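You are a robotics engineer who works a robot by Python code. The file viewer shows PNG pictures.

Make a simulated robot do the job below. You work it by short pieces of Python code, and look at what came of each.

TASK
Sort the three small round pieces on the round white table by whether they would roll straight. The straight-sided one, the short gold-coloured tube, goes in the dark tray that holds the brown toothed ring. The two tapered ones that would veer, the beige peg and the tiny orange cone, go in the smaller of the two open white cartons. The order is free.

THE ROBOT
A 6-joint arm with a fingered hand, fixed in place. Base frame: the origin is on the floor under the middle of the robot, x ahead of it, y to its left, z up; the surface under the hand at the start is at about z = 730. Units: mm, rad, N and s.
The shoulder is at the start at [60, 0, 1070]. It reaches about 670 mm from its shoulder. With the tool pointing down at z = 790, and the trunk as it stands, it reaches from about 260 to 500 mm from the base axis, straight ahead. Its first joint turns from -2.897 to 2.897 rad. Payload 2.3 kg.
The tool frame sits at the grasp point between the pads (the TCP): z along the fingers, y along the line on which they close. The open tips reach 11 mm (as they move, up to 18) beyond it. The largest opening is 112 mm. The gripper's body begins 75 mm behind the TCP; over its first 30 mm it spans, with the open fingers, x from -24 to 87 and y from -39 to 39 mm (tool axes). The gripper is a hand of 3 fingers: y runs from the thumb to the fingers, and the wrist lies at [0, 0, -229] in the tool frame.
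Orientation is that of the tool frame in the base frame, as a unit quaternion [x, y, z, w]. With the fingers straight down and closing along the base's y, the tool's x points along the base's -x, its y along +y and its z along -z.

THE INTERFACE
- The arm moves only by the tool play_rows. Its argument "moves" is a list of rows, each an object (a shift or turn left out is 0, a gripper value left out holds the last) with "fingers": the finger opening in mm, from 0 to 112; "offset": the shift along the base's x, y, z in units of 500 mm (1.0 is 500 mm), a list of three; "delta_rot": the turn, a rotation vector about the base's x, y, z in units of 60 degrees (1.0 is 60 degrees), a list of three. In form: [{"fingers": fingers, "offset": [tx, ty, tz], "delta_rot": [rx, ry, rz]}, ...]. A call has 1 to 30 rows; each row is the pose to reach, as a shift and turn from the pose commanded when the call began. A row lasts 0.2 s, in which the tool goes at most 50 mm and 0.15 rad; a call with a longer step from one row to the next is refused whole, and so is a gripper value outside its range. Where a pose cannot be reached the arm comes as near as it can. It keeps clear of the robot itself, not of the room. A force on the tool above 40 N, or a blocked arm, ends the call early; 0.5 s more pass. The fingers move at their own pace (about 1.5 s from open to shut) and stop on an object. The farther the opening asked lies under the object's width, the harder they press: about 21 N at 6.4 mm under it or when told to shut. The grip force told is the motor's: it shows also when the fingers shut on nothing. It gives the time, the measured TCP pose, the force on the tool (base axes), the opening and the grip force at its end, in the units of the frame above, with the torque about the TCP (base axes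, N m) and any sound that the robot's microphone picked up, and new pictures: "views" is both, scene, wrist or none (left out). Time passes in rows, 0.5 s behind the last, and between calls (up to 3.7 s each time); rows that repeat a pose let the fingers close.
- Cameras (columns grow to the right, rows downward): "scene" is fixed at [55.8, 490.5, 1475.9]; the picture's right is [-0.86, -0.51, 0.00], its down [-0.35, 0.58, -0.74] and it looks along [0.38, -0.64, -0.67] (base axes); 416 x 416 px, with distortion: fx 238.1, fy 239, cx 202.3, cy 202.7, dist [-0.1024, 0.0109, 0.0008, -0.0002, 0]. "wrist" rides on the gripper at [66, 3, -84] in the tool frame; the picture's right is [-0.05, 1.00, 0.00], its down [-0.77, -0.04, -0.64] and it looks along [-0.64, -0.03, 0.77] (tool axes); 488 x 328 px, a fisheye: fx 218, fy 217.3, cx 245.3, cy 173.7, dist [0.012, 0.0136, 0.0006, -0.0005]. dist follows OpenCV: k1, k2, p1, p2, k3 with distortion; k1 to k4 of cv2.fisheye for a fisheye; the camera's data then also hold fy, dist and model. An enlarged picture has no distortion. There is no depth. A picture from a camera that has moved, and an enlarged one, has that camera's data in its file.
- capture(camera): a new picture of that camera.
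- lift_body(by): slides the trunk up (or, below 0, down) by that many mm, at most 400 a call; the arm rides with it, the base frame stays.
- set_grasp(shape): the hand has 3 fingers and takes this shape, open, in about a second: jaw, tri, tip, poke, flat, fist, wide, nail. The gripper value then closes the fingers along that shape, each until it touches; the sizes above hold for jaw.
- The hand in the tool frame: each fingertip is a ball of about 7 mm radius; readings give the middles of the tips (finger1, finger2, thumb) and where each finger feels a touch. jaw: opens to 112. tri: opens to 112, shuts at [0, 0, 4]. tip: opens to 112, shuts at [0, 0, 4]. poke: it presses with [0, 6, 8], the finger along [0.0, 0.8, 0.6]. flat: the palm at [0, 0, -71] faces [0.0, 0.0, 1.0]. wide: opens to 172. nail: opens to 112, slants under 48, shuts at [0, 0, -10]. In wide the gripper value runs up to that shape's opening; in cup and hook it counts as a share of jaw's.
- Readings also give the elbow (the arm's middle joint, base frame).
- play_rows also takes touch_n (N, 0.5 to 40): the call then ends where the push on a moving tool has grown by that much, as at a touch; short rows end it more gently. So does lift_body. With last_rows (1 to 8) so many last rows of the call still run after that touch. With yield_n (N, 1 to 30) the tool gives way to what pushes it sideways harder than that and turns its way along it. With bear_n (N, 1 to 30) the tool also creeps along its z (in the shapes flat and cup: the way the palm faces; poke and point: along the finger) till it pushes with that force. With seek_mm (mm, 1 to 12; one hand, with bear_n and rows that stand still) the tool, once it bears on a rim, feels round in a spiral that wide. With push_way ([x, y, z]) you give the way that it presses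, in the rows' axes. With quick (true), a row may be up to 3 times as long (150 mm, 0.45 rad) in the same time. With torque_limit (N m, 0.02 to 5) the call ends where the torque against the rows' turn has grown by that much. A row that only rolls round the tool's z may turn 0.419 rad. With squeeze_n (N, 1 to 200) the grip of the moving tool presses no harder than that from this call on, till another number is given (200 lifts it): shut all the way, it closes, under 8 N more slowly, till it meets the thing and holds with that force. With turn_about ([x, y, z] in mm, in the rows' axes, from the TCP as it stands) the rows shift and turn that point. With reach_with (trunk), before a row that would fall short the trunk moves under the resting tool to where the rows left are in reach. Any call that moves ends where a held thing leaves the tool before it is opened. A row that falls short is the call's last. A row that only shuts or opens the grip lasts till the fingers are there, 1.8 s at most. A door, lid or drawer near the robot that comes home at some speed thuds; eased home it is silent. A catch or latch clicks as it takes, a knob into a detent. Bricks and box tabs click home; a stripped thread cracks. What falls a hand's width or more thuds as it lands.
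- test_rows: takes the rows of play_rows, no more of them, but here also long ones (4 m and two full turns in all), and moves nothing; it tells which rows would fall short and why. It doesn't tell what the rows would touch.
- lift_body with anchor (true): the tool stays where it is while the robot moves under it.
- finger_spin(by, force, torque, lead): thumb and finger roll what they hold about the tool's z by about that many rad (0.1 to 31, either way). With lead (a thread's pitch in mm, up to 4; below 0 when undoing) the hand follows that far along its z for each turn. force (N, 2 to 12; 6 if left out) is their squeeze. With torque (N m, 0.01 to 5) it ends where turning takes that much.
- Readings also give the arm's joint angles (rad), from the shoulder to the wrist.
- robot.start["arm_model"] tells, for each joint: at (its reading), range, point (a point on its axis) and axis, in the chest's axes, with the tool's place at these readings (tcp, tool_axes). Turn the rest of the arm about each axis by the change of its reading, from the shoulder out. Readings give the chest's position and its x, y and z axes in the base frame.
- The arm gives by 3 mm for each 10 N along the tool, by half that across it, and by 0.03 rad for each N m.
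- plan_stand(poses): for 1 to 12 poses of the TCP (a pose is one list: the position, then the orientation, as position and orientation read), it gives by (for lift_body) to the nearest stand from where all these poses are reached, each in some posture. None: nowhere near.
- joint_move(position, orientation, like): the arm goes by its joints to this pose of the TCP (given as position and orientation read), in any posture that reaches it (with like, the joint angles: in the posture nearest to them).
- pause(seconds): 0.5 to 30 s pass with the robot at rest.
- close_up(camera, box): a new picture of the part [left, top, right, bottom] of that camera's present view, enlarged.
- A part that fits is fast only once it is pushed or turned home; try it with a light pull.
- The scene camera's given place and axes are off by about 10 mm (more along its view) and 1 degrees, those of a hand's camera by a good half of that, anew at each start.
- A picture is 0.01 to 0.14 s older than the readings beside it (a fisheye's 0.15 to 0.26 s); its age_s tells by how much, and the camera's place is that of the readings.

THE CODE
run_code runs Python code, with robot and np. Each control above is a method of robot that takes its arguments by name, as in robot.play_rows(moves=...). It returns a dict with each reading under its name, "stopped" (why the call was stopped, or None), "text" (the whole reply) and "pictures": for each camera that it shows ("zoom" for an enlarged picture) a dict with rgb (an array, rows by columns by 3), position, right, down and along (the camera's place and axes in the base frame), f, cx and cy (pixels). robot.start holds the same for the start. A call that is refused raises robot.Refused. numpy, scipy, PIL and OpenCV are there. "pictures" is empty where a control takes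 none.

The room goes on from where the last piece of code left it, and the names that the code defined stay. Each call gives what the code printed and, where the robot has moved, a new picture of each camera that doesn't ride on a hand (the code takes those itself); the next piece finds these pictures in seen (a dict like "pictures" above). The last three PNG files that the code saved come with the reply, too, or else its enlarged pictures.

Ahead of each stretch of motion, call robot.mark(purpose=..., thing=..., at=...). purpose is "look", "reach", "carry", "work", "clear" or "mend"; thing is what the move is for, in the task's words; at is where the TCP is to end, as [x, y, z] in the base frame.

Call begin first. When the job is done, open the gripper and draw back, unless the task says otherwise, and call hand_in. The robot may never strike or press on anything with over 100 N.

Request:
begin()

```text
The code runs in /workdir/runs/start0.
time: 0.0
position: [310.2, -158.5, 1095.2]
orientation: [0.001, 1.0, 0.0, 0.002]
wrist_force: [0.3, 0.3, 0.2]
ft_torque: [-0.01, -0.05, -0.01]
opening: 112.1
gripper_force: 0.0
shape: jaw
fingertips: [[10.1, 61.7, 4.9], [-9.8, 62.3, 5.2], [-0.3, -63.3, 3.6]]
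joint angles: [0.565, 0.264, 0.0, 1.262, -0.649, 1.977, -2.784]
elbow: [133.3, -46.9, 1280.6]
trunk travel left (down, up): [-425.0, 165.0]
chest position: [-0.4, 0.1, 1071.3]
chest axes: [[1.0, -0.0002, 0.0006], [0.0002, 1.0, -0.0007], [-0.0006, 0.0007, 1.0]]
at 0 s; pictures: scene
```

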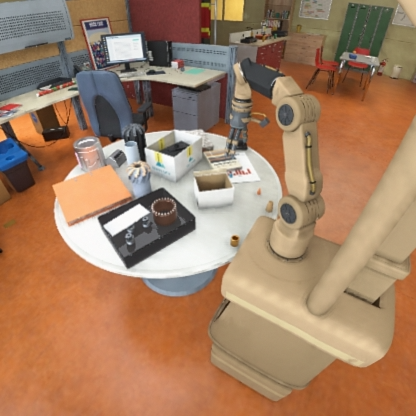

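```python
from PIL import Image
import cv2
print(robot.start.keys())
print(robot.start['arm_model'])
s=robot.capture(camera='scene')
print({k:(v if k!='rgb' else v.shape) for k,v in s['pictures']['scene'].items()})
w=robot.capture(camera='wrist')
print({k:(v if k!='rgb' else v.shape) for k,v in w['pictures']['wrist'].items()})
Image.fromarray(w['pictures']['wrist']['rgb']).resize((976,656),Image.LANCZOS).save('w0.png')
z=robot.close_up(camera='scene',box=[50,110,300,300])
print({k:(v if k!='rgb' else v.shape) for k,v in z['pictures']['zoom'].items()})
Image.fromarray(z['pictures']['zoom']['rgb']).save('z0.png')
z1=robot.close_up(camera='scene',box=[190,160,290,260])
Image.fromarray(z1['pictures']['zoom']['rgb']).save('z1.png')
```

```text
dict_keys(['stopped', 'text', 'time', 'position', 'orientation', 'wrist_force', 'ft_torque', 'opening', 'gripper_force', 'shape', 'fingertips', 'joint angles', 'elbow', 'trunk travel left (down, up)', 'chest position', 'chest axes', 'pictures', 'arm_model'])
{'at': [0.56549, 0.26302, 0.0, 1.26117, -0.64856, 1.97659, -2.78432], 'range': [[-2.86234, 2.86234], [-1.46608, 2.05949], [0.0, 0.0], [0.03491, 2.56563], [-2.86234, 2.86234], [-2.86234, 2.86234], [-3.00197, 3.00197]], 'point': [[60.6, -0.6, -141.2], [60.6, -0.7, 0.1], [75.8, -10.3, 66.3], [135.5, -48.3, 213.1], [191.3, -83.7, 246.2], [312.4, -160.6, 252.7], [312.5, -160.5, 182.7]], 'axis': [[-0.0006, 0.0007, -1.0], [0.5358, 0.8443, 0.0003], [0.0, 0.0, 0.0], [0.5358, 0.8443, 0.0003], [0.8435, -0.5352, 0.0457], [0.8119, 0.3023, -0.4994], [0.0005, 0.0011, -1.0]], 'slides': [False, False, False, False, False, False, False], 'tcp': [312.5, -160.4, 24.0], 'tool_axes': [[-1.0, 0.0014, -0.0005], [0.0014, 1.0, 0.0011], [0.0005, 0.0011, -1.0]]}
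{'position': array([  55.8,  490.5, 1475.9]), 'right': array([-0.8574, -0.5146,  0.    ]), 'down': array([-0.3457,  0.576 , -0.7407]), 'along': array([ 0.3812, -0.6351, -0.6718]), 'f': 238.1, 'cx': 202.3, 'cy': 202.7, 'fy': 239.0, 'dist': array([-0.1024,  0.0109,  0.0008, -0.0002,  0.    ]), 'model': 'radial', 'age_s': 0.049, 'rgb': (416, 416, 3)}
{'position': array([ 245.2, -155. , 1177. ]), 'right': array([4.870e-02, 9.988e-01, 8.000e-04]), 'down': array([ 0.7698, -0.038 ,  0.6371]), 'along': array([ 0.6363, -0.0304, -0.7708]), 'f': 218.0, 'cx': 245.3, 'cy': 173.7, 'fy': 217.3, 'dist': array([ 0.012 ,  0.0136,  0.0006, -0.0005]), 'model': 'fisheye', 'age_s': 0.188, 'rgb': (328, 488, 3)}
{'position': array([  55.8,  490.5, 1475.9]), 'right': array([-0.8574, -0.5146,  0.    ]), 'down': array([-0.3457,  0.576 , -0.7407]), 'along': array([ 0.3812, -0.6351, -0.6718]), 'f': 376.1, 'cx': 256.1, 'cy': 204.2, 'age_s': 0.049, 'rgb': (416, 416, 3)}
at 0 s; pictures: w0.png, z0.png, z1.png
```

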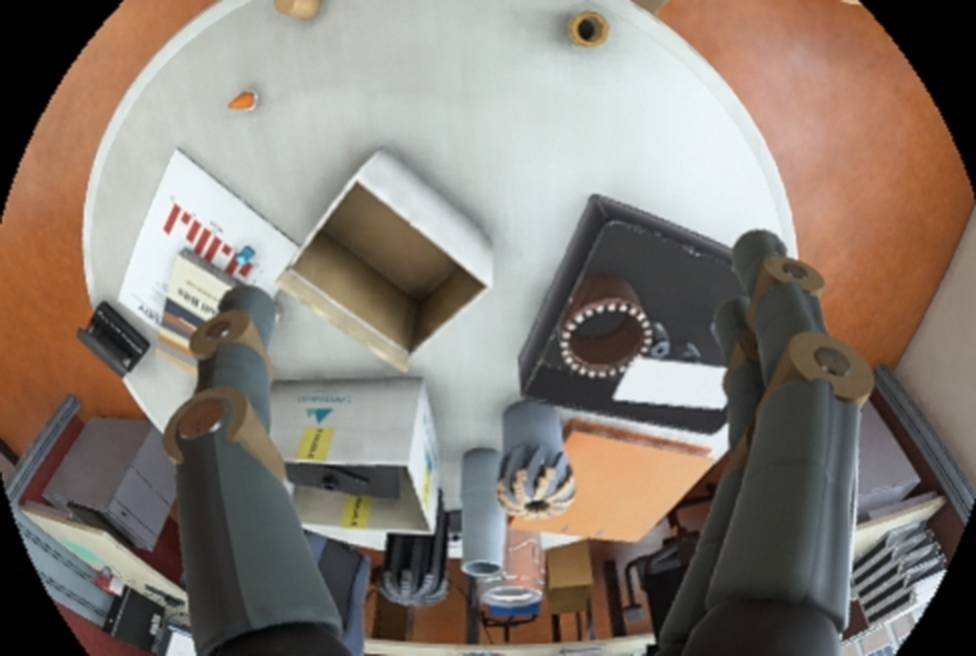

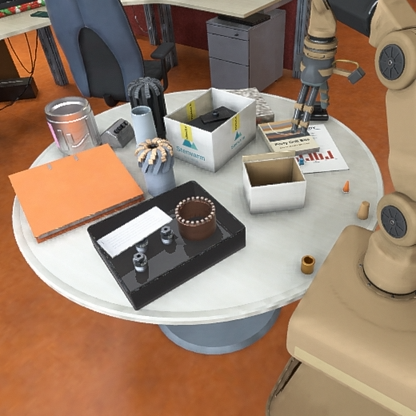

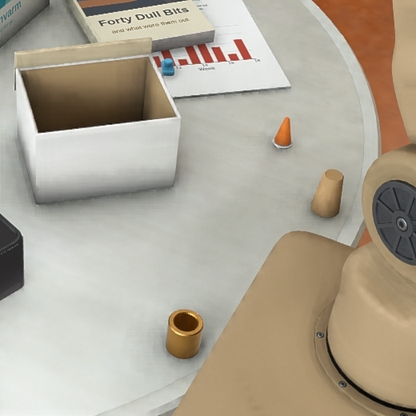

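```python
P={}
def cu(cam,box,name,scale=2):
    p=robot.close_up(camera=cam,box=box)['pictures']['zoom']
    P[name]=p
    im=Image.fromarray(p['rgb']); im.resize((im.width*scale,im.height*scale),Image.BICUBIC).save(name+'.png')
    print(name,p['rgb'].shape,{k:(np.round(v,4).tolist() if k!='model' else v) for k,v in p.items() if k!='rgb'})
    return p
P['s0']=s['pictures']['scene'];P['w0']=w['pictures']['wrist']
cu('scene',[240,175,290,225],'s_pc')
cu('scene',[215,220,255,260],'s_tube')
cu('wrist',[95,0,185,70],'w_pc')
```

```text
s_pc (416, 416, 3) {'position': [55.8, 490.5, 1475.9], 'right': [-0.8574, -0.5146, 0.0], 'down': [-0.3457, 0.576, -0.7407], 'along': [0.3812, -0.6351, -0.6718], 'f': 1928.3, 'cx': -306.0, 'cy': 230.3, 'age_s': 0.049}
s_tube (416, 416, 3) {'position': [55.8, 490.5, 1475.9], 'right': [-0.8574, -0.5146, 0.0], 'down': [-0.3457, 0.576, -0.7407], 'along': [0.3812, -0.6351, -0.6718], 'f': 2440.3, 'cx': -130.2, 'cy': -176.1, 'age_s': 0.049}
w_pc (488, 488, 3) {'position': [245.2, -155.0, 1177.0], 'right': [0.0487, 0.9988, 0.0008], 'down': [0.7698, -0.038, 0.6371], 'along': [0.6363, -0.0304, -0.7708], 'f': 630.8, 'cx': 681.3, 'cy': 805.8, 'age_s': 0.188}
at 0 s; pictures: s_pc.png, s_tube.png, w_pc.png
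```

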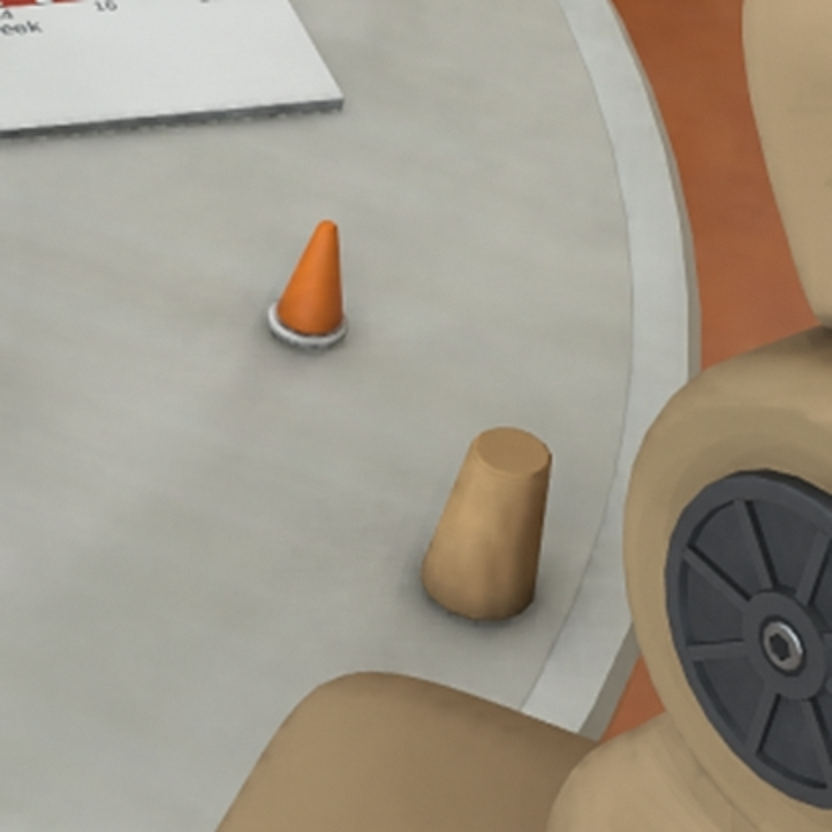

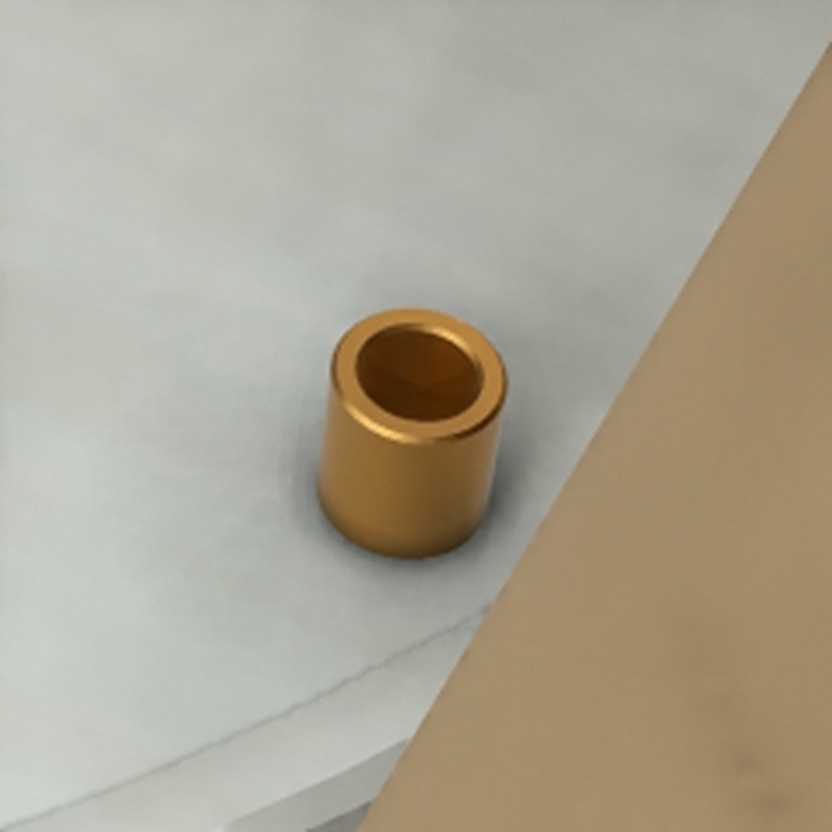

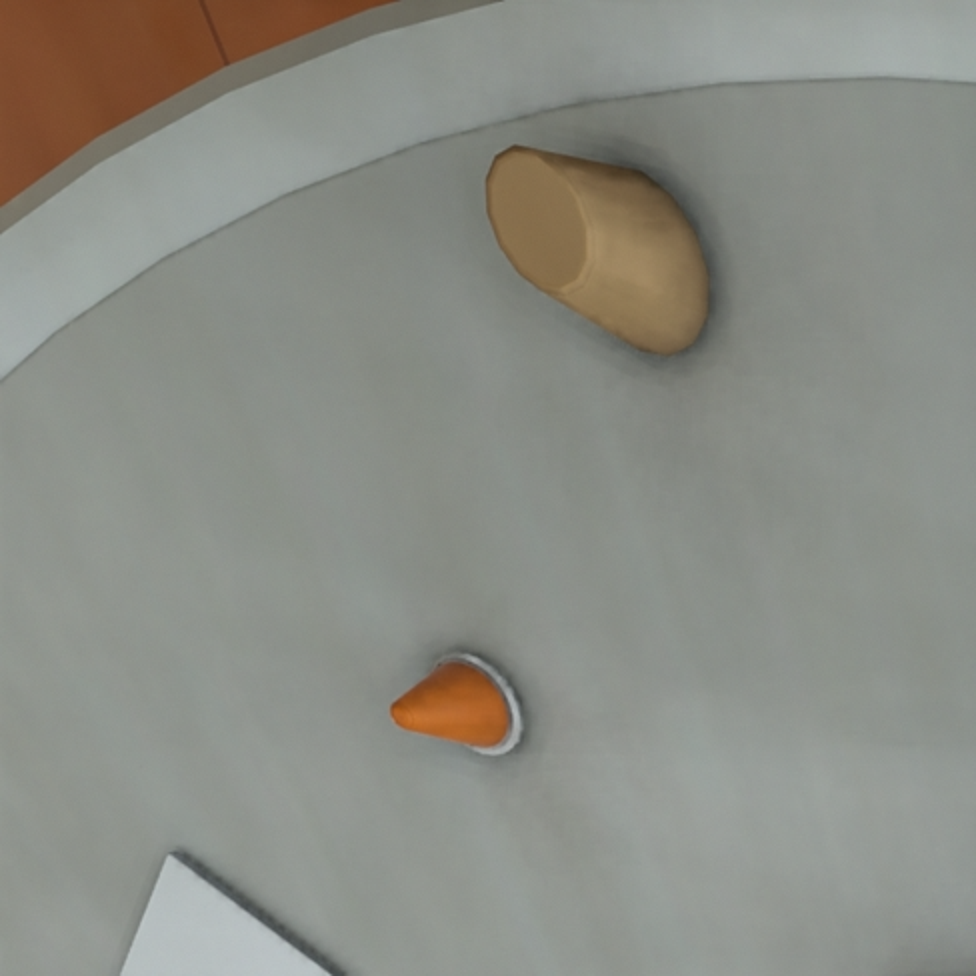

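```python
cu('wrist',[265,0,325,45],'w_tube')
cu('wrist',[130,65,260,195],'w_box')
cu('wrist',[250,85,390,225],'w_tray')
```

```text
w_tube (488, 488, 3) {'position': [245.2, -155.0, 1177.0], 'right': [0.0487, 0.9988, 0.0008], 'down': [0.7698, -0.038, 0.6371], 'along': [0.6363, -0.0304, -0.7708], 'f': 1230.4, 'cx': -119.0, 'cy': 1312.0, 'age_s': 0.188}
w_box (488, 488, 3) {'position': [245.2, -155.0, 1177.0], 'right': [0.0487, 0.9988, 0.0008], 'down': [0.7698, -0.038, 0.6371], 'along': [0.6363, -0.0304, -0.7708], 'f': 685.4, 'cx': 437.5, 'cy': 413.5, 'age_s': 0.188}
w_tray (488, 488, 3) {'position': [245.2, -155.0, 1177.0], 'right': [0.0487, 0.9988, 0.0008], 'down': [0.7698, -0.038, 0.6371], 'along': [0.6363, -0.0304, -0.7708], 'f': 606.9, 'cx': -13.5, 'cy': 312.6, 'age_s': 0.188}
at 0 s; pictures: w_tube.png, w_box.png, w_tray.png
```

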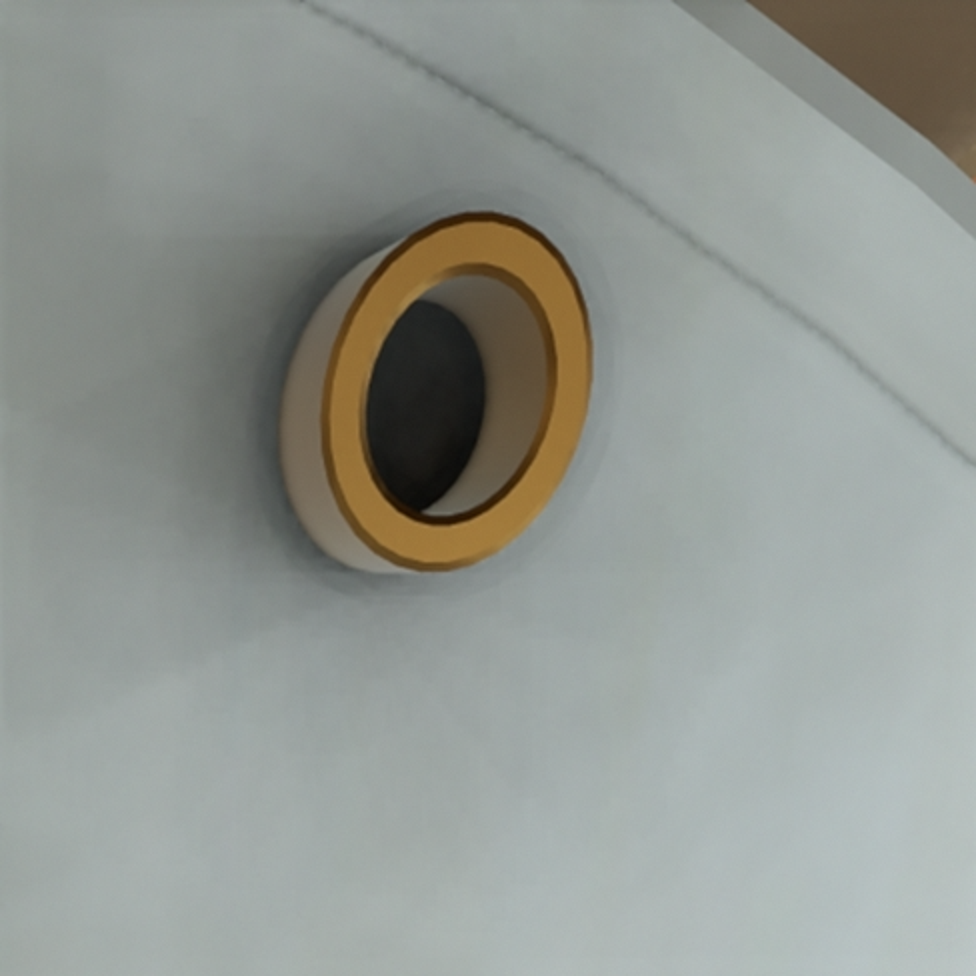

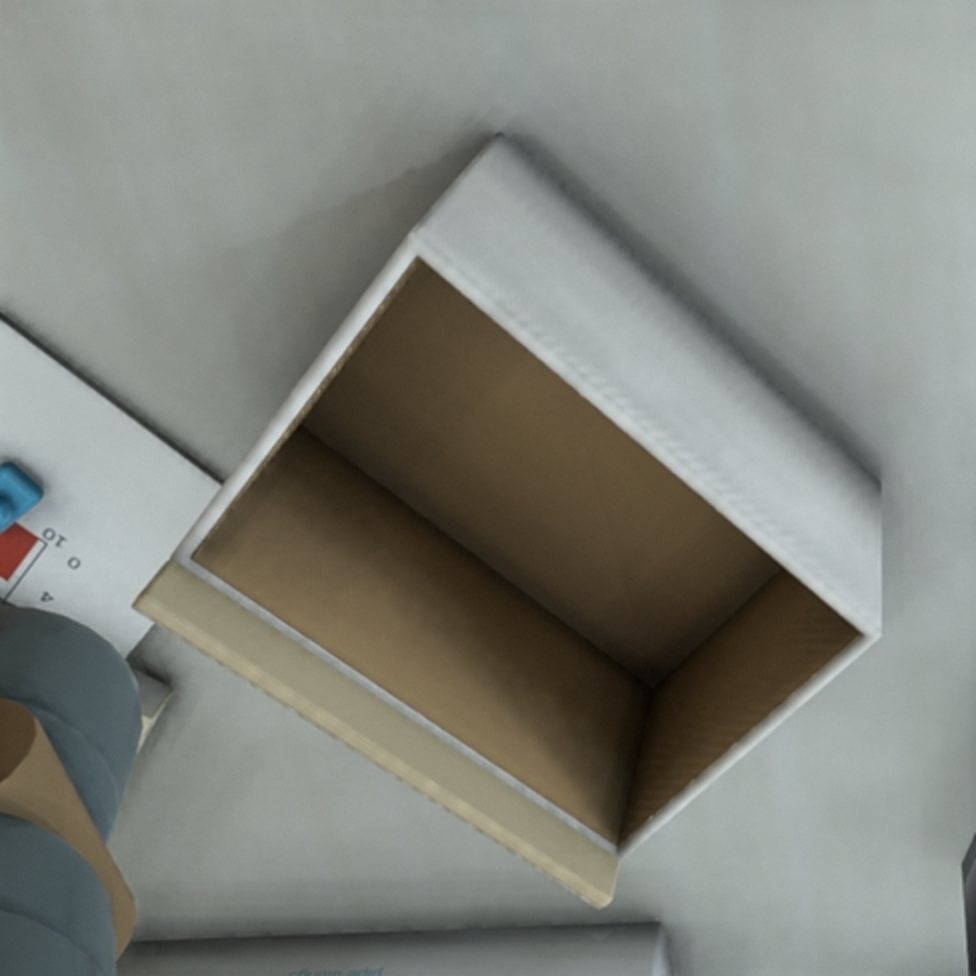

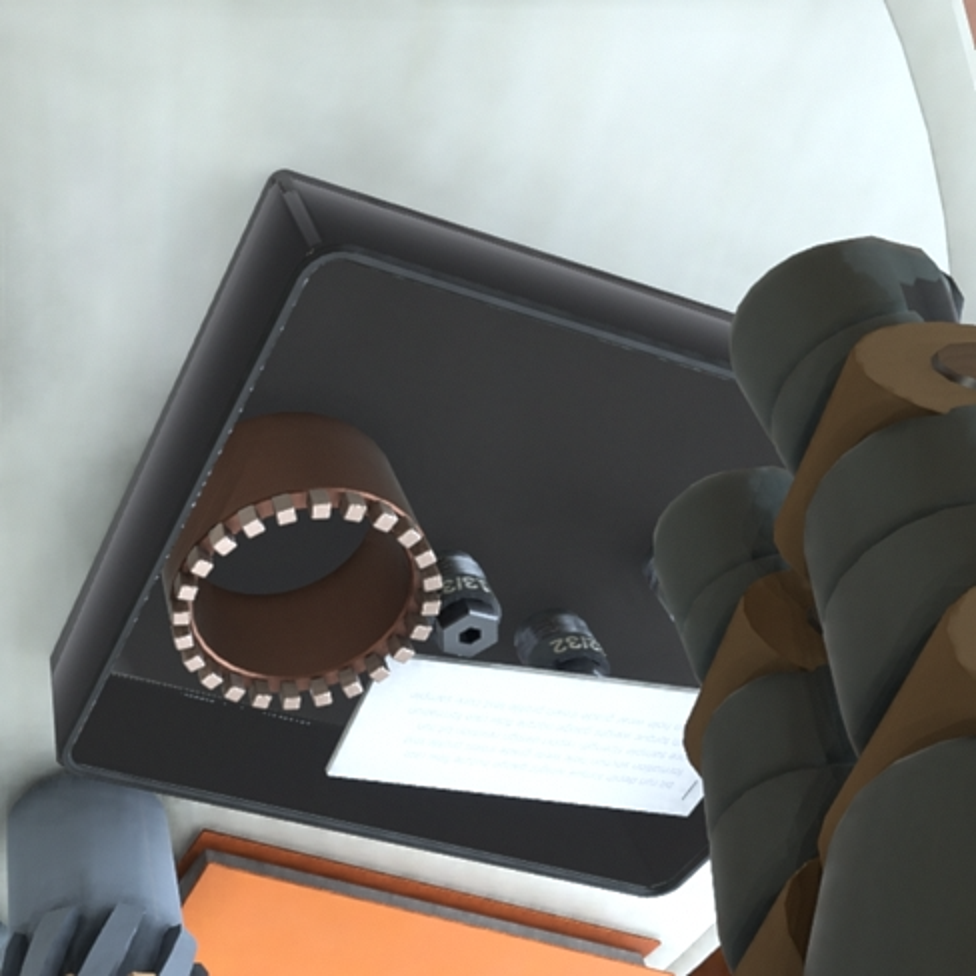

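```python
cu('scene',[185,158,245,218],'s_box')
cu('scene',[92,175,202,285],'s_tray')
cu('scene',[135,115,225,205],'s_big')
```

```text
s_box (416, 416, 3) {'position': [55.8, 490.5, 1475.9], 'right': [-0.8574, -0.5146, 0.0], 'down': [-0.3457, 0.576, -0.7407], 'along': [0.3812, -0.6351, -0.6718], 'f': 1639.1, 'cx': 119.8, 'cy': 309.8, 'age_s': 0.049}
s_tray (416, 416, 3) {'position': [55.8, 490.5, 1475.9], 'right': [-0.8574, -0.5146, 0.0], 'down': [-0.3457, 0.576, -0.7407], 'along': [0.3812, -0.6351, -0.6718], 'f': 869.5, 'cx': 417.0, 'cy': 104.7, 'age_s': 0.049}
s_big (416, 416, 3) {'position': [55.8, 490.5, 1475.9], 'right': [-0.8574, -0.5146, 0.0], 'down': [-0.3457, 0.576, -0.7407], 'along': [0.3812, -0.6351, -0.6718], 'f': 1077.2, 'cx': 311.6, 'cy': 404.9, 'age_s': 0.049}
at 0 s; pictures: s_box.png, s_tray.png, s_big.png
```

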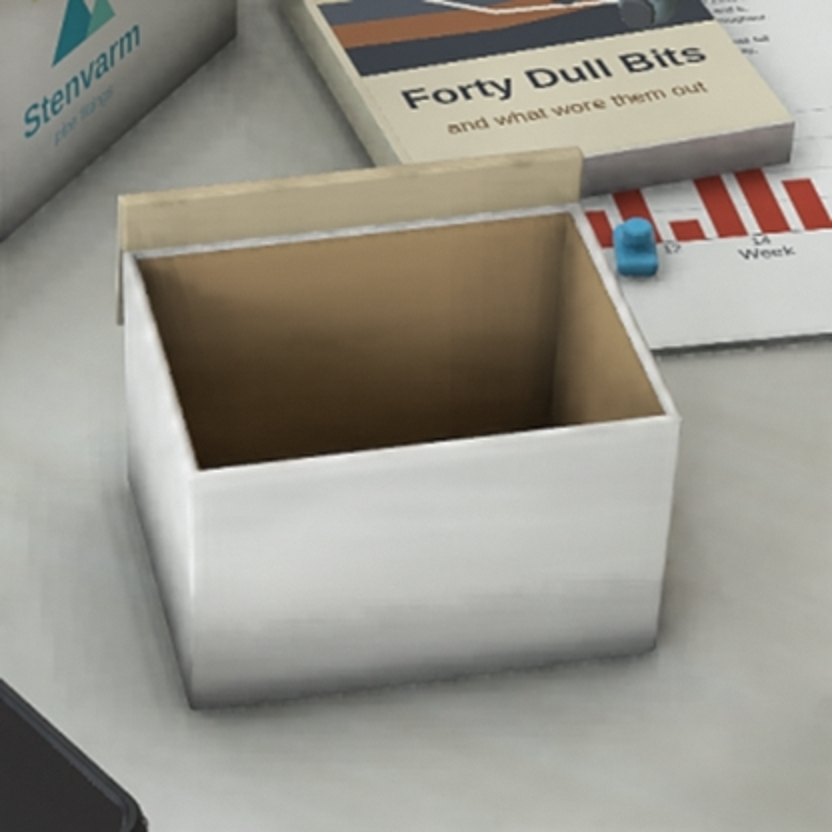

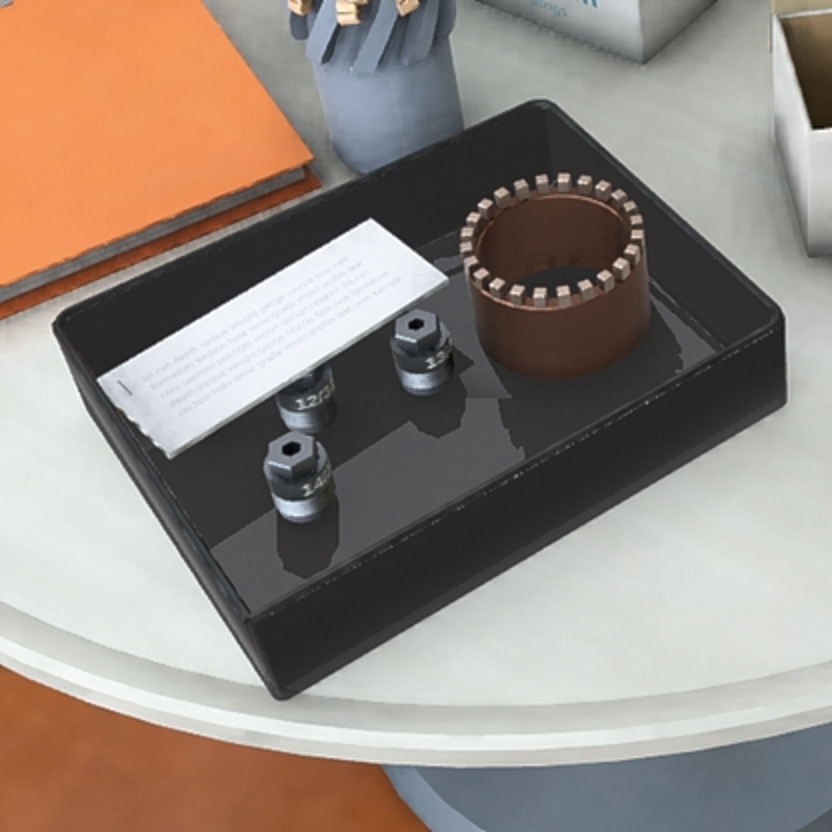

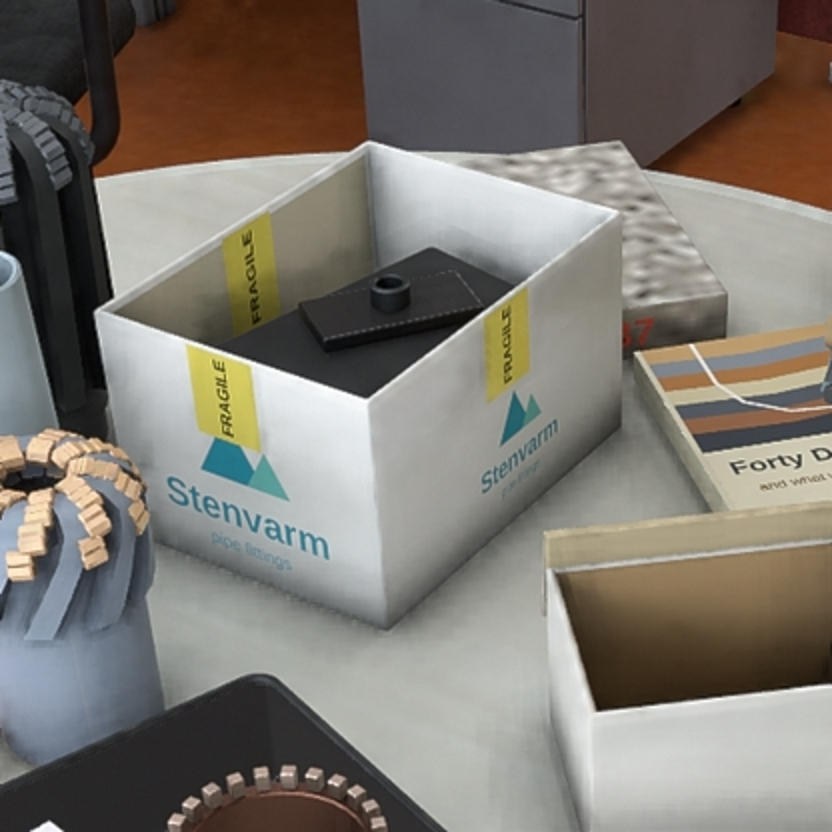

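```python
np.set_printoptions(precision=1,suppress=True)
def ray(name,U,V,sc=2):
    p=P[name]; u=(U+.5)/sc-.5; v=(V+.5)/sc-.5
    d=p['along']+p['right']*(u-p['cx'])/p['f']+p['down']*(v-p['cy'])/p['f']
    return np.array(p['position'],float),d/np.linalg.norm(d)
def tri(*rs):
    A=np.zeros((3,3));b=np.zeros(3)
    for o,d in rs:
        M=np.eye(3)-np.outer(d,d);A+=M;b+=M@o
    x=np.linalg.solve(A,b)
    return x,[round(float(np.linalg.norm((np.eye(3)-np.outer(d,d))@(x-o))),1) for o,d in rs]
def onz(r,z):
    o,d=r; return o+d*(z-o[2])/d[2]
pairs={
'cone tip':(('s_pc',327,224),('w_pc',398,712)),
'cone base':(('s_pc',307,321),('w_pc',478,704)),
'peg top':(('s_pc',512,452),('w_pc',538,219)),
'peg base':(('s_pc',479,578),('w_pc',645,262)),
'tube top':(('s_tube',419,373),('w_tube',459,392)),
'box A top':(('s_box',679,418),('w_box',414,233)),
'box A bot':(('s_box',656,650),('w_box',499,134)),
'box B top':(('s_box',195,474),('w_box',880,636)),
'box B bot':(('s_box',192,708),('w_box',881,484)),
'box C top':(('s_box',127,254),('w_box',619,856)),
'box D top':(('s_box',577,206),('w_box',177,558)),
'flap C':(('s_box',120,197),('w_box',603,908)),
'flap D':(('s_box',580,149),('w_box',134,606)),
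'tray near top':(('s_tray',780,312),('w_tray',322,255)),
'tray near bot':(('s_tray',787,402),('w_tray',279,170)),
'tray far top':(('s_tray',540,100),('w_tray',64,765)),
'tray far2 top':(('s_tray',55,322),('w_tray',660,893)),
'ring top':(('s_tray',552,238),('w_tray',306,606)),
'nozzle':(('s_tray',416,324),('w_tray',468,635)),
'paper1':(('s_tray',372,219),('w_tray',328,774)),
'paper corner':(('s_pc',343,101),('w_pc',171,855)),
}
for k,(a,b) in pairs.items():
    x,e=tri(ray(*a),ray(*b)); print(k,x,e,' on730: s',onz(ray(*a),730),'w',onz(ray(*b),730))
```

```text
cone tip [ 267.1 -402.9  775.9] [6.3, 6.3]  on730: s [ 286.6 -457.3  730. ] w [ 263.4 -434.8  730. ]
cone base [ 267.6 -403.3  738.4] [5.8, 5.8]  on730: s [ 275. -410.  730.] w [ 262.7 -410.8  730. ]
peg top [ 186.3 -320.1  789.5] [6.3, 6.3]  on730: s [ 203.  -384.9  730. ] w [ 170.8 -349.5  730. ]
peg base [ 186.3 -318.5  743.8] [5.8, 5.8]  on730: s [ 193.6 -329.4  730. ] w [ 179.  -326.7  730. ]
tube top [237.6 -67.6 775.8] [7.1, 7.1]  on730: s [ 256.7 -102.1  730. ] w [229.2 -59.9 730. ]
box A top [ 345.3 -269.3  832.5] [5.9, 5.9]  on730: s [ 398.6 -390.5  730. ] w [ 367.3 -304.5  730. ]
box A bot [ 344.8 -269.6  734.3] [5.1, 5.1]  on730: s [ 351.8 -273.6  730. ] w [ 340.7 -271.7  730. ]
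box B top [ 460.8 -163.7  834.5] [4.2, 4.2]  on730: s [ 532.7 -272.8  730. ] w [ 520.2 -166.3  730. ]
box B bot [ 461.1 -162.6  736.2] [5.2, 5.2]  on730: s [ 470.5 -169.6  730. ] w [ 458.3 -163.1  730. ]
box C top [ 545.8 -256.3  828.1] [3.4, 3.4]  on730: s [ 624.8 -372.6  730. ] w [ 624.6 -283.7  730. ]
box D top [ 430.7 -364.9  824.4] [4.0, 4.0]  on730: s [ 490.2 -490.8  730. ] w [ 474.6 -420.2  730. ]
flap C [ 550.6 -259.7  847.8] [2.9, 2.9]  on730: s [ 647.7 -403.5  730. ] w [ 654.6 -295.9  730. ]
flap D [ 435.1 -372.   842.2] [3.5, 3.5]  on730: s [ 507. -527.  730.] w [ 493.5 -443.7  730. ]
tray near top [409.4 -52.1 810.8] [6.2, 6.2]  on730: s [ 460.2 -119.7  730. ] w [437.5 -30.9 730. ]
tray near bot [406.6 -52.2 741. ] [5.9, 5.9]  on730: s [418.5 -61.2 730. ] w [404.4 -50.9 730. ]
tray far top [ 639.5 -134.1  804.6] [3.9, 3.9]  on730: s [ 710.1 -206.9  730. ] w [ 711.8 -129.6  730. ]
tray far2 top [737.  153.1 810.5] [4.3, 4.3]  on730: s [826.3 109.7 730. ] w [836.4 218.3 730. ]
ring top [554.4 -38.3 805.7] [4.9, 4.9]  on730: s [ 617.5 -101.   730. ] w [609.9 -15.4 730. ]
nozzle [590.9  38.9 785.1] [5.2, 5.2]  on730: s [640.7   0.3 730. ] w [631.7  64.7 730. ]
paper1 [668.2 -10.6 788.8] [4.0, 4.0]  on730: s [726.4 -56.2 730. ] w [725.7  10.6 730. ]
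paper corner [ 298.9 -516.6  734.9] [5.2, 5.2]  on730: s [ 304.9 -519.8  730. ] w [ 294.9 -523.5  730. ]
at 0 s; pictures: none, as the robot has not moved
```

```python
cu('scene',[205,85,285,165],'s_hand')
cu('scene',[195,195,415,415],'s_base')
cu('wrist',[270,0,400,60],'w_base',1)
```

```text
s_hand (416, 416, 3) {'position': [55.8, 490.5, 1475.9], 'right': [-0.8574, -0.5146, 0.0], 'down': [-0.3457, 0.576, -0.7407], 'along': [0.3812, -0.6351, -0.6718], 'f': 1172.2, 'cx': -10.7, 'cy': 601.3, 'age_s': 0.049}
s_base (416, 416, 3) {'position': [55.8, 490.5, 1475.9], 'right': [-0.8574, -0.5146, 0.0], 'down': [-0.3457, 0.576, -0.7407], 'along': [0.3812, -0.6351, -0.6718], 'f': 370.7, 'cx': 12.3, 'cy': 14.5, 'age_s': 0.049}
w_base (488, 488, 3) {'position': [245.2, -155.0, 1177.0], 'right': [0.0487, 0.9988, 0.0008], 'down': [0.7698, -0.038, 0.6371], 'along': [0.6363, -0.0304, -0.7708], 'f': 486.5, 'cx': -61.0, 'cy': 693.3, 'age_s': 0.188}
at 0 s; pictures: s_hand.png, s_base.png, w_base.png
```

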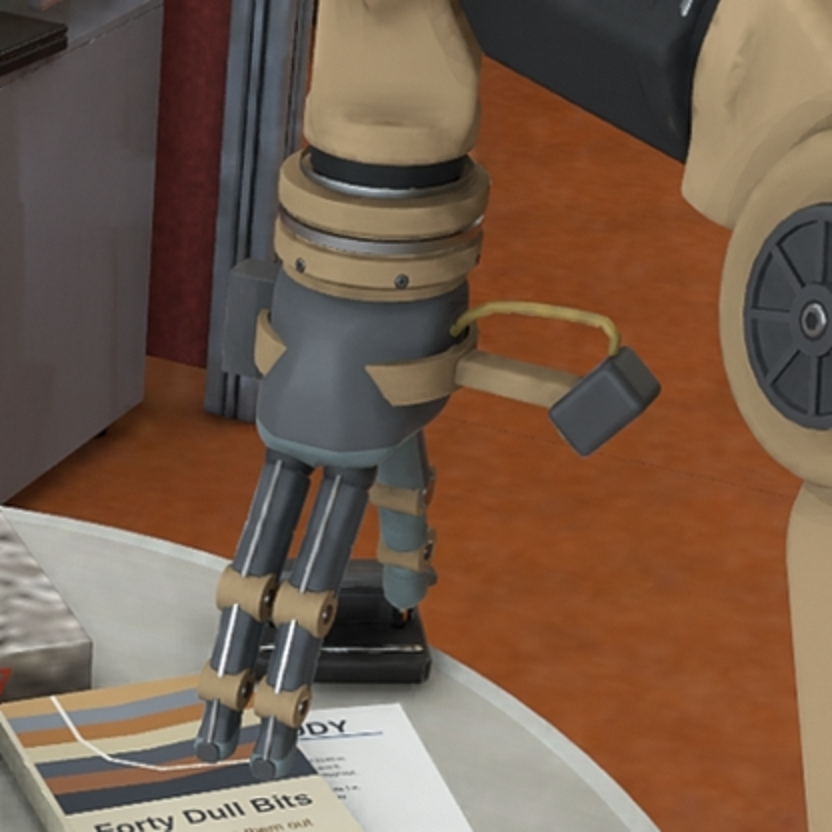

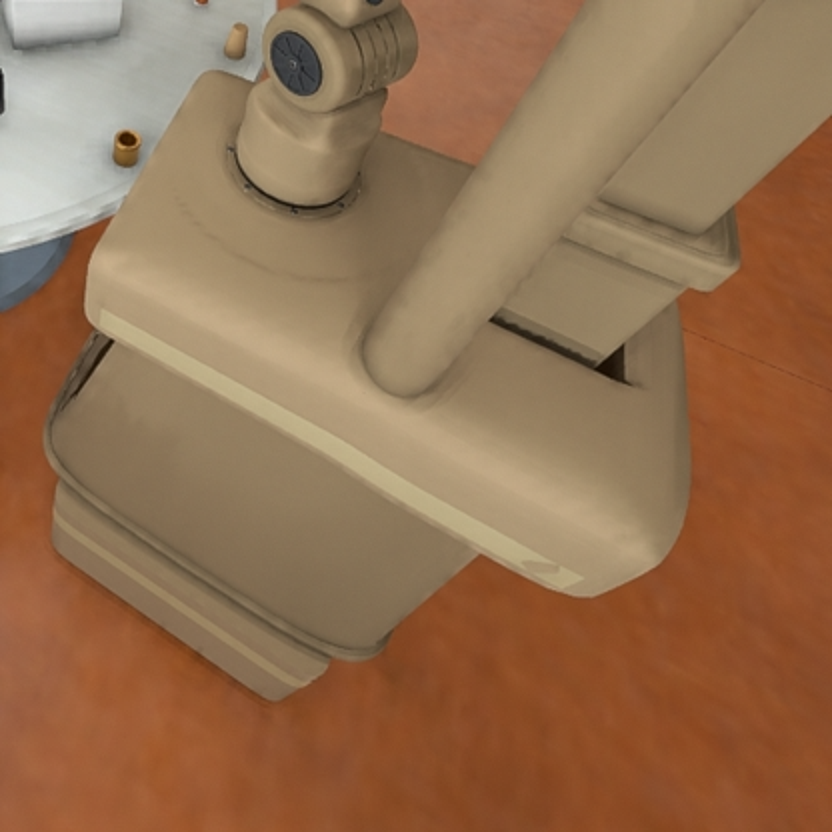

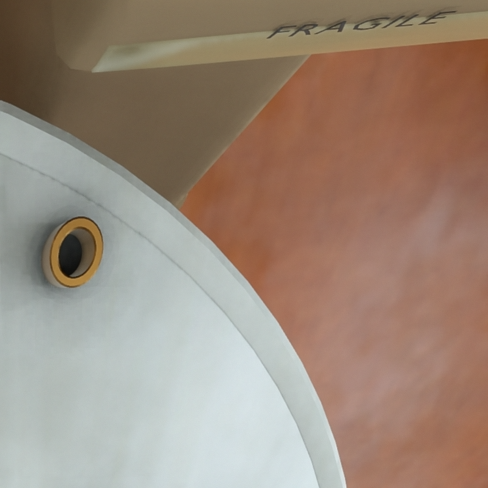

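```python
from scipy.spatial.transform import Rotation as R
for z_ in (880,900,920,940):
    print(z_,'ring',onz(ray('s_base',295,172),z_),'corner R',onz(ray('s_base',208,72),z_),'corner L',onz(ray('s_base',92,255),z_),'edge',onz(ray('s_base',150,160),z_))
for z_ in (800,830,860,880):
    print(z_,onz(ray('w_base',95,71,1),z_),onz(ray('w_base',480,40,1),z_),onz(ray('s_base',100,330),z_))
edge=[('w_base',0,108,1),('w_base',180,215,1),('w_base',290,355,1),('w_base',340,485,1),('w_pc',0,235,2),('w_pc',400,8,2)]
for n,U,V,sc in edge: print(onz(ray(n,U,V,sc),730))
def Rdown(yaw):  # yaw=0: start orientation (tool x to -x); yaw about base z, degrees
    return R.from_euler('z',yaw,degrees=True)*R.from_quat([0,1,0,0])
def pose(p,r): return list(map(float,p))+list(map(float,r.as_quat()))
st=robot.start
cur_p=np.array(st['position']);cur_R=R.from_quat(st['orientation'])
def row(p,r,f=None,p0=None,R0=None):
    p0=cur_p if p0 is None else p0; R0=cur_R if R0 is None else R0
    d={'offset':((np.array(p,float)-p0)/500).tolist(),'delta_rot':((r*R0.inv()).as_rotvec()/(np.pi/3)).tolist()}
    if f is not None:d['fingers']=float(f)
    return d
for nm,p in [('tube',(235,-66,748)),('peg',(183,-320,750)),('cone',(265,-405,740)),('box',(440,-258,750)),('tray',(490,40,755))]:
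    for yaw in (0,-45,-90,90,180):
        t=robot.test_rows(moves=[row(p,Rdown(yaw))])
        print(nm,yaw,t['text'].replace('\n',' | ')[:330])
```

```text
880 ring [ 57.7 -30.4 880. ] corner R [ 180.8 -117.7  880. ] corner L [187.8 154.2 880. ] edge [186.5  29.6 880. ]
900 ring [ 57.7 -12.9 900. ] corner R [176.6 -97.3 900. ] corner L [183.4 165.4 900. ] edge [182.1  45.1 900. ]
920 ring [ 57.6   4.5 920. ] corner R [172.4 -76.9 920. ] corner L [178.9 176.7 920. ] edge [177.7  60.6 920. ]
940 ring [ 57.5  22.  940. ] corner R [168.2 -56.5 940. ] corner L [174.5 188.  940. ] edge [173.3  76.  940. ]
800 [166.1 -74.5 800. ] [165.6 107.4 800. ] [163.2 175.1 800. ]
830 [172.4 -80.9 830. ] [171.9  86.5 830. ] [158.4 189.1 830. ]
860 [178.7 -87.3 860. ] [178.3  65.6 860. ] [153.7 203.1 860. ]
880 [182.9 -91.6 880. ] [182.5  51.7 880. ] [150.5 212.4 880. ]
[ 162.7 -114.1  730. ]
[214.3   5.6 730. ]
[295.4 109.  730. ]
[393.9 191.8 730. ]
[ 167.  -480.4  730. ]
[ 137.9 -365.4  730. ]
tube 0 would fall short: row 1 (row 1: the arm would meet the robot's body; short by 92.0 mm and 0.0 rad; the last pose is in reach with the trunk moved by 50.0 mm; with reach_with the robot looks for a place from which the rows are in reach) | fingertips at the last pose, as now bent (base frame): [[227.0, -5.0, 742.0], [247.0, -5.0, 
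tube -45 would fall short: row 1 (row 1: the arm would meet the robot's body; short by 13.0 mm and 0.035 rad; the last pose is in reach with the trunk moved by 50.0 mm; with reach_with the robot looks for a place from which the rows are in reach) | fingertips at the last pose, as now bent (base frame): [[273.0, -16.0, 742.0], [288.0, -30
tube -90 every row is in reach | fingertips at the last pose, as now bent (base frame): [[299.0, -57.0, 742.0], [299.0, -77.0, 742.0], [174.0, -67.0, 743.0]]
tube 90 would fall short: row 1 (row 1: joint 6 at its end (1 is at the shoulder); short by 188.0 mm and 0.82 rad; another posture of the arm reaches the last pose; with reach_with the robot looks for a place from which the rows are in reach) | fingertips at the last pose, as now bent (base frame): [[175.0, -77.0, 742.0], [175.0, -57.0,
tube 180 every row is in reach | fingertips at the last pose, as now bent (base frame): [[247.0, -129.0, 742.0], [227.0, -129.0, 742.0], [237.0, -4.0, 743.0]]
peg 0 every row is in reach | fingertips at the last pose, as now bent (base frame): [[175.0, -259.0, 744.0], [195.0, -259.0, 744.0], [185.0, -384.0, 745.0]]
peg -45 every row is in reach | fingertips at the last pose, as now bent (base frame): [[221.0, -270.0, 744.0], [236.0, -284.0, 744.0], [140.0, -366.0, 745.0]]
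peg -90 every row is in reach | fingertips at the last pose, as now bent (base frame): [[247.0, -311.0, 744.0], [247.0, -331.0, 744.0], [122.0, -321.0, 745.0]]
peg 90 would fall short: row 1 (row 1: joint 6 at its end (1 is at the shoulder); short by 327.0 mm and 1.292 rad; another posture of the arm reaches the last pose; with reach_with the robot looks for a place from which the rows are in reach) | fingertips at the last pose, as now bent (base frame): [[123.0, -331.0, 744.0], [123.0, -311
peg 180 every row is in reach | fingertips at the last pose, as now bent (base frame): [[195.0, -383.0, 744.0], [175.0, -383.0, 744.0], [185.0, -258.0, 745.0]]
cone 0 would fall short: row 1 (row 1: joint 6 at its end (1 is at the shoulder); short by 44.0 mm and 0.0 rad; no clear posture reaches the last pose from here; it does with the tool turned by [-0.524, 0.0, 0.0] rad about the base axes; with reach_with the robot looks for a place from which the rows are in reach) | fingertips at the l
cone -45 would fall short: row 1 (row 1: the arm is stretched; short by 41.0 mm and 0.07 rad; no clear posture reaches the last pose from here; it does with the tool turned by [-0.367, -0.367, 0.0] rad about the base axes; with reach_with the robot looks for a place from which the rows are in reach) | fingertips at the last pose, as now 
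cone -90 would fall short: row 1 (row 1: the arm is stretched; short by 37.0 mm and 0.14 rad; no clear posture reaches the last pose from here; it does with the tool turned by [-0.367, -0.367, 0.0] rad about the base axes; with reach_with the robot looks for a place from which the rows are in reach) | fingertips at the last pose, as now 
cone 90 would fall short: row 1 (row 1: joint 6 at its end (1 is at the shoulder); short by 359.0 mm and 1.309 rad; no clear posture reaches the last pose from here; it does with the tool turned by [-0.367, -0.367, 0.0] rad about the base axes; with reach_with the robot looks for a place from which the rows are in reach) | fingertips at
cone 180 would fall short: row 1 (row 1: the arm is stretched; short by 37.0 mm and 0.262 rad; no clear posture reaches the last pose from here; it does with the tool turned by [-0.367, -0.367, 0.0] rad about the base axes; with reach_with the robot looks for a place from which the rows are in reach) | fingertips at the last pose, as now
box 0 would fall short: row 1 (row 1: the arm is stretched; short by 45.0 mm and 0.0 rad; no clear posture reaches the last pose from here; it does with the tool turned by [0.0, -0.524, 0.0] rad about the base axes; with reach_with the robot looks for a place from which the rows are in reach) | fingertips at the last pose, as now bent
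box -45 would fall short: row 1 (row 1: the arm is stretched; short by 45.0 mm and 0.087 rad; no clear posture reaches the last pose from here; it does with the tool turned by [0.0, -0.524, 0.0] rad about the base axes; with reach_with the robot looks for a place from which the rows are in reach) | fingertips at the last pose, as now be
box -90 would fall short: row 1 (row 1: the arm is stretched; short by 45.0 mm and 0.175 rad; no clear posture reaches the last pose from here; it does with the tool turned by [0.0, -0.524, 0.0] rad about the base axes; with reach_with the robot looks for a place from which the rows are in reach) | fingertips at the last pose, as now be
box 90 would fall short: row 1 (row 1: joint 6 at its end (1 is at the shoulder); short by 277.0 mm and 1.134 rad; no clear posture reaches the last pose from here; it does with the tool turned by [0.0, -0.524, 0.0] rad about the base axes; with reach_with the robot looks for a place from which the rows are in reach) | fingertips at th
box 180 would fall short: row 1 (row 1: the arm is stretched; short by 43.0 mm and 0.349 rad; no clear posture reaches the last pose from here; it does with the tool turned by [0.0, -0.524, 0.0] rad about the base axes; with reach_with the robot looks for a place from which the rows are in reach) | fingertips at the last pose, as now be
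tray 0 every row is in reach | fingertips at the last pose, as now bent (base frame): [[482.0, 101.0, 749.0], [502.0, 101.0, 749.0], [492.0, -24.0, 750.0]]
tray -45 every row is in reach | fingertips at the last pose, as now bent (base frame): [[528.0, 90.0, 749.0], [543.0, 76.0, 749.0], [447.0, -6.0, 750.0]]
tray -90 every row is in reach | fingertips at the last pose, as now bent (base frame): [[554.0, 49.0, 749.0], [554.0, 29.0, 749.0], [429.0, 39.0, 750.0]]
tray 90 would fall short: row 1 (row 1: joint 6 at its end (1 is at the shoulder); short by 118.0 mm and 0.419 rad; another posture of the arm reaches the last pose; with reach_with the robot looks for a place from which the rows are in reach) | fingertips at the last pose, as now bent (base frame): [[430.0, 29.0, 749.0], [430.0, 49.0, 
tray 180 every row is in reach | fingertips at the last pose, as now bent (base frame): [[502.0, -23.0, 749.0], [482.0, -23.0, 749.0], [492.0, 102.0, 750.0]]
at 0 s; pictures: scene
```

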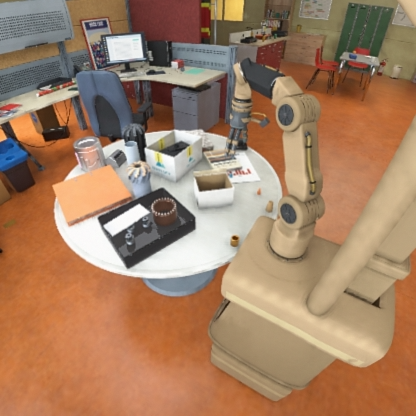

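```python
def proj(name,X,sc=2):
    p=P[name]; d=np.array(X,float)-p['position']
    z=d@p['along']; u=p['cx']+p['f']*(d@p['right'])/z; v=p['cy']+p['f']*(d@p['down'])/z
    return (u+.5)*sc-.5,(v+.5)*sc-.5,z
tips=np.array(st['fingertips']); tipsW=cur_p+cur_R.apply(tips)
cu('scene',[222,128,252,158],'s_tips')
cu('wrist',[345,100,425,190],'w_f')
cu('wrist',[85,125,160,200],'w_t')
def draw(name,pts,rad=7,out=None):
    im=cv2.imread(name+'.png')
    for X in pts:
        U,V,z=proj(name,X); r=max(2,int(rad*P[name]['f']*2/z))
        cv2.circle(im,(int(U),int(V)),r,(0,0,255),1); cv2.circle(im,(int(U),int(V)),2,(0,0,255),-1)
        print(name,round(U),round(V),r)
    cv2.imwrite(out or name+'_d.png',im)
draw('s_tips',tipsW);draw('w_f',tipsW[:2]);draw('w_t',tipsW[2:])
```

```text
s_tips (416, 416, 3) {'position': [55.8, 490.5, 1475.9], 'right': [-0.8574, -0.5146, 0.0], 'down': [-0.3457, 0.576, -0.7407], 'along': [0.3812, -0.6351, -0.6718], 'f': 3026.0, 'cx': -238.8, 'cy': 972.7, 'age_s': 0.049}
w_f (488, 488, 3) {'position': [245.2, -155.0, 1177.0], 'right': [0.0487, 0.9988, 0.0008], 'down': [0.7698, -0.038, 0.6371], 'along': [0.6363, -0.0304, -0.7708], 'f': 788.2, 'cx': -387.3, 'cy': 385.8, 'age_s': 0.188}
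w_t (488, 488, 3) {'position': [245.2, -155.0, 1177.0], 'right': [0.0487, 0.9988, 0.0008], 'down': [0.7698, -0.038, 0.6371], 'along': [0.6363, -0.0304, -0.7708], 'f': 982.0, 'cx': 892.6, 'cy': 307.5, 'age_s': 0.188}
s_tips 296 802 58
s_tips 145 760 57
s_tips 634 345 52
w_f 183 534 110
w_f 95 773 97
w_t 643 585 125
at 0 s; pictures: s_tips_d.png, w_f_d.png, w_t_d.png
```

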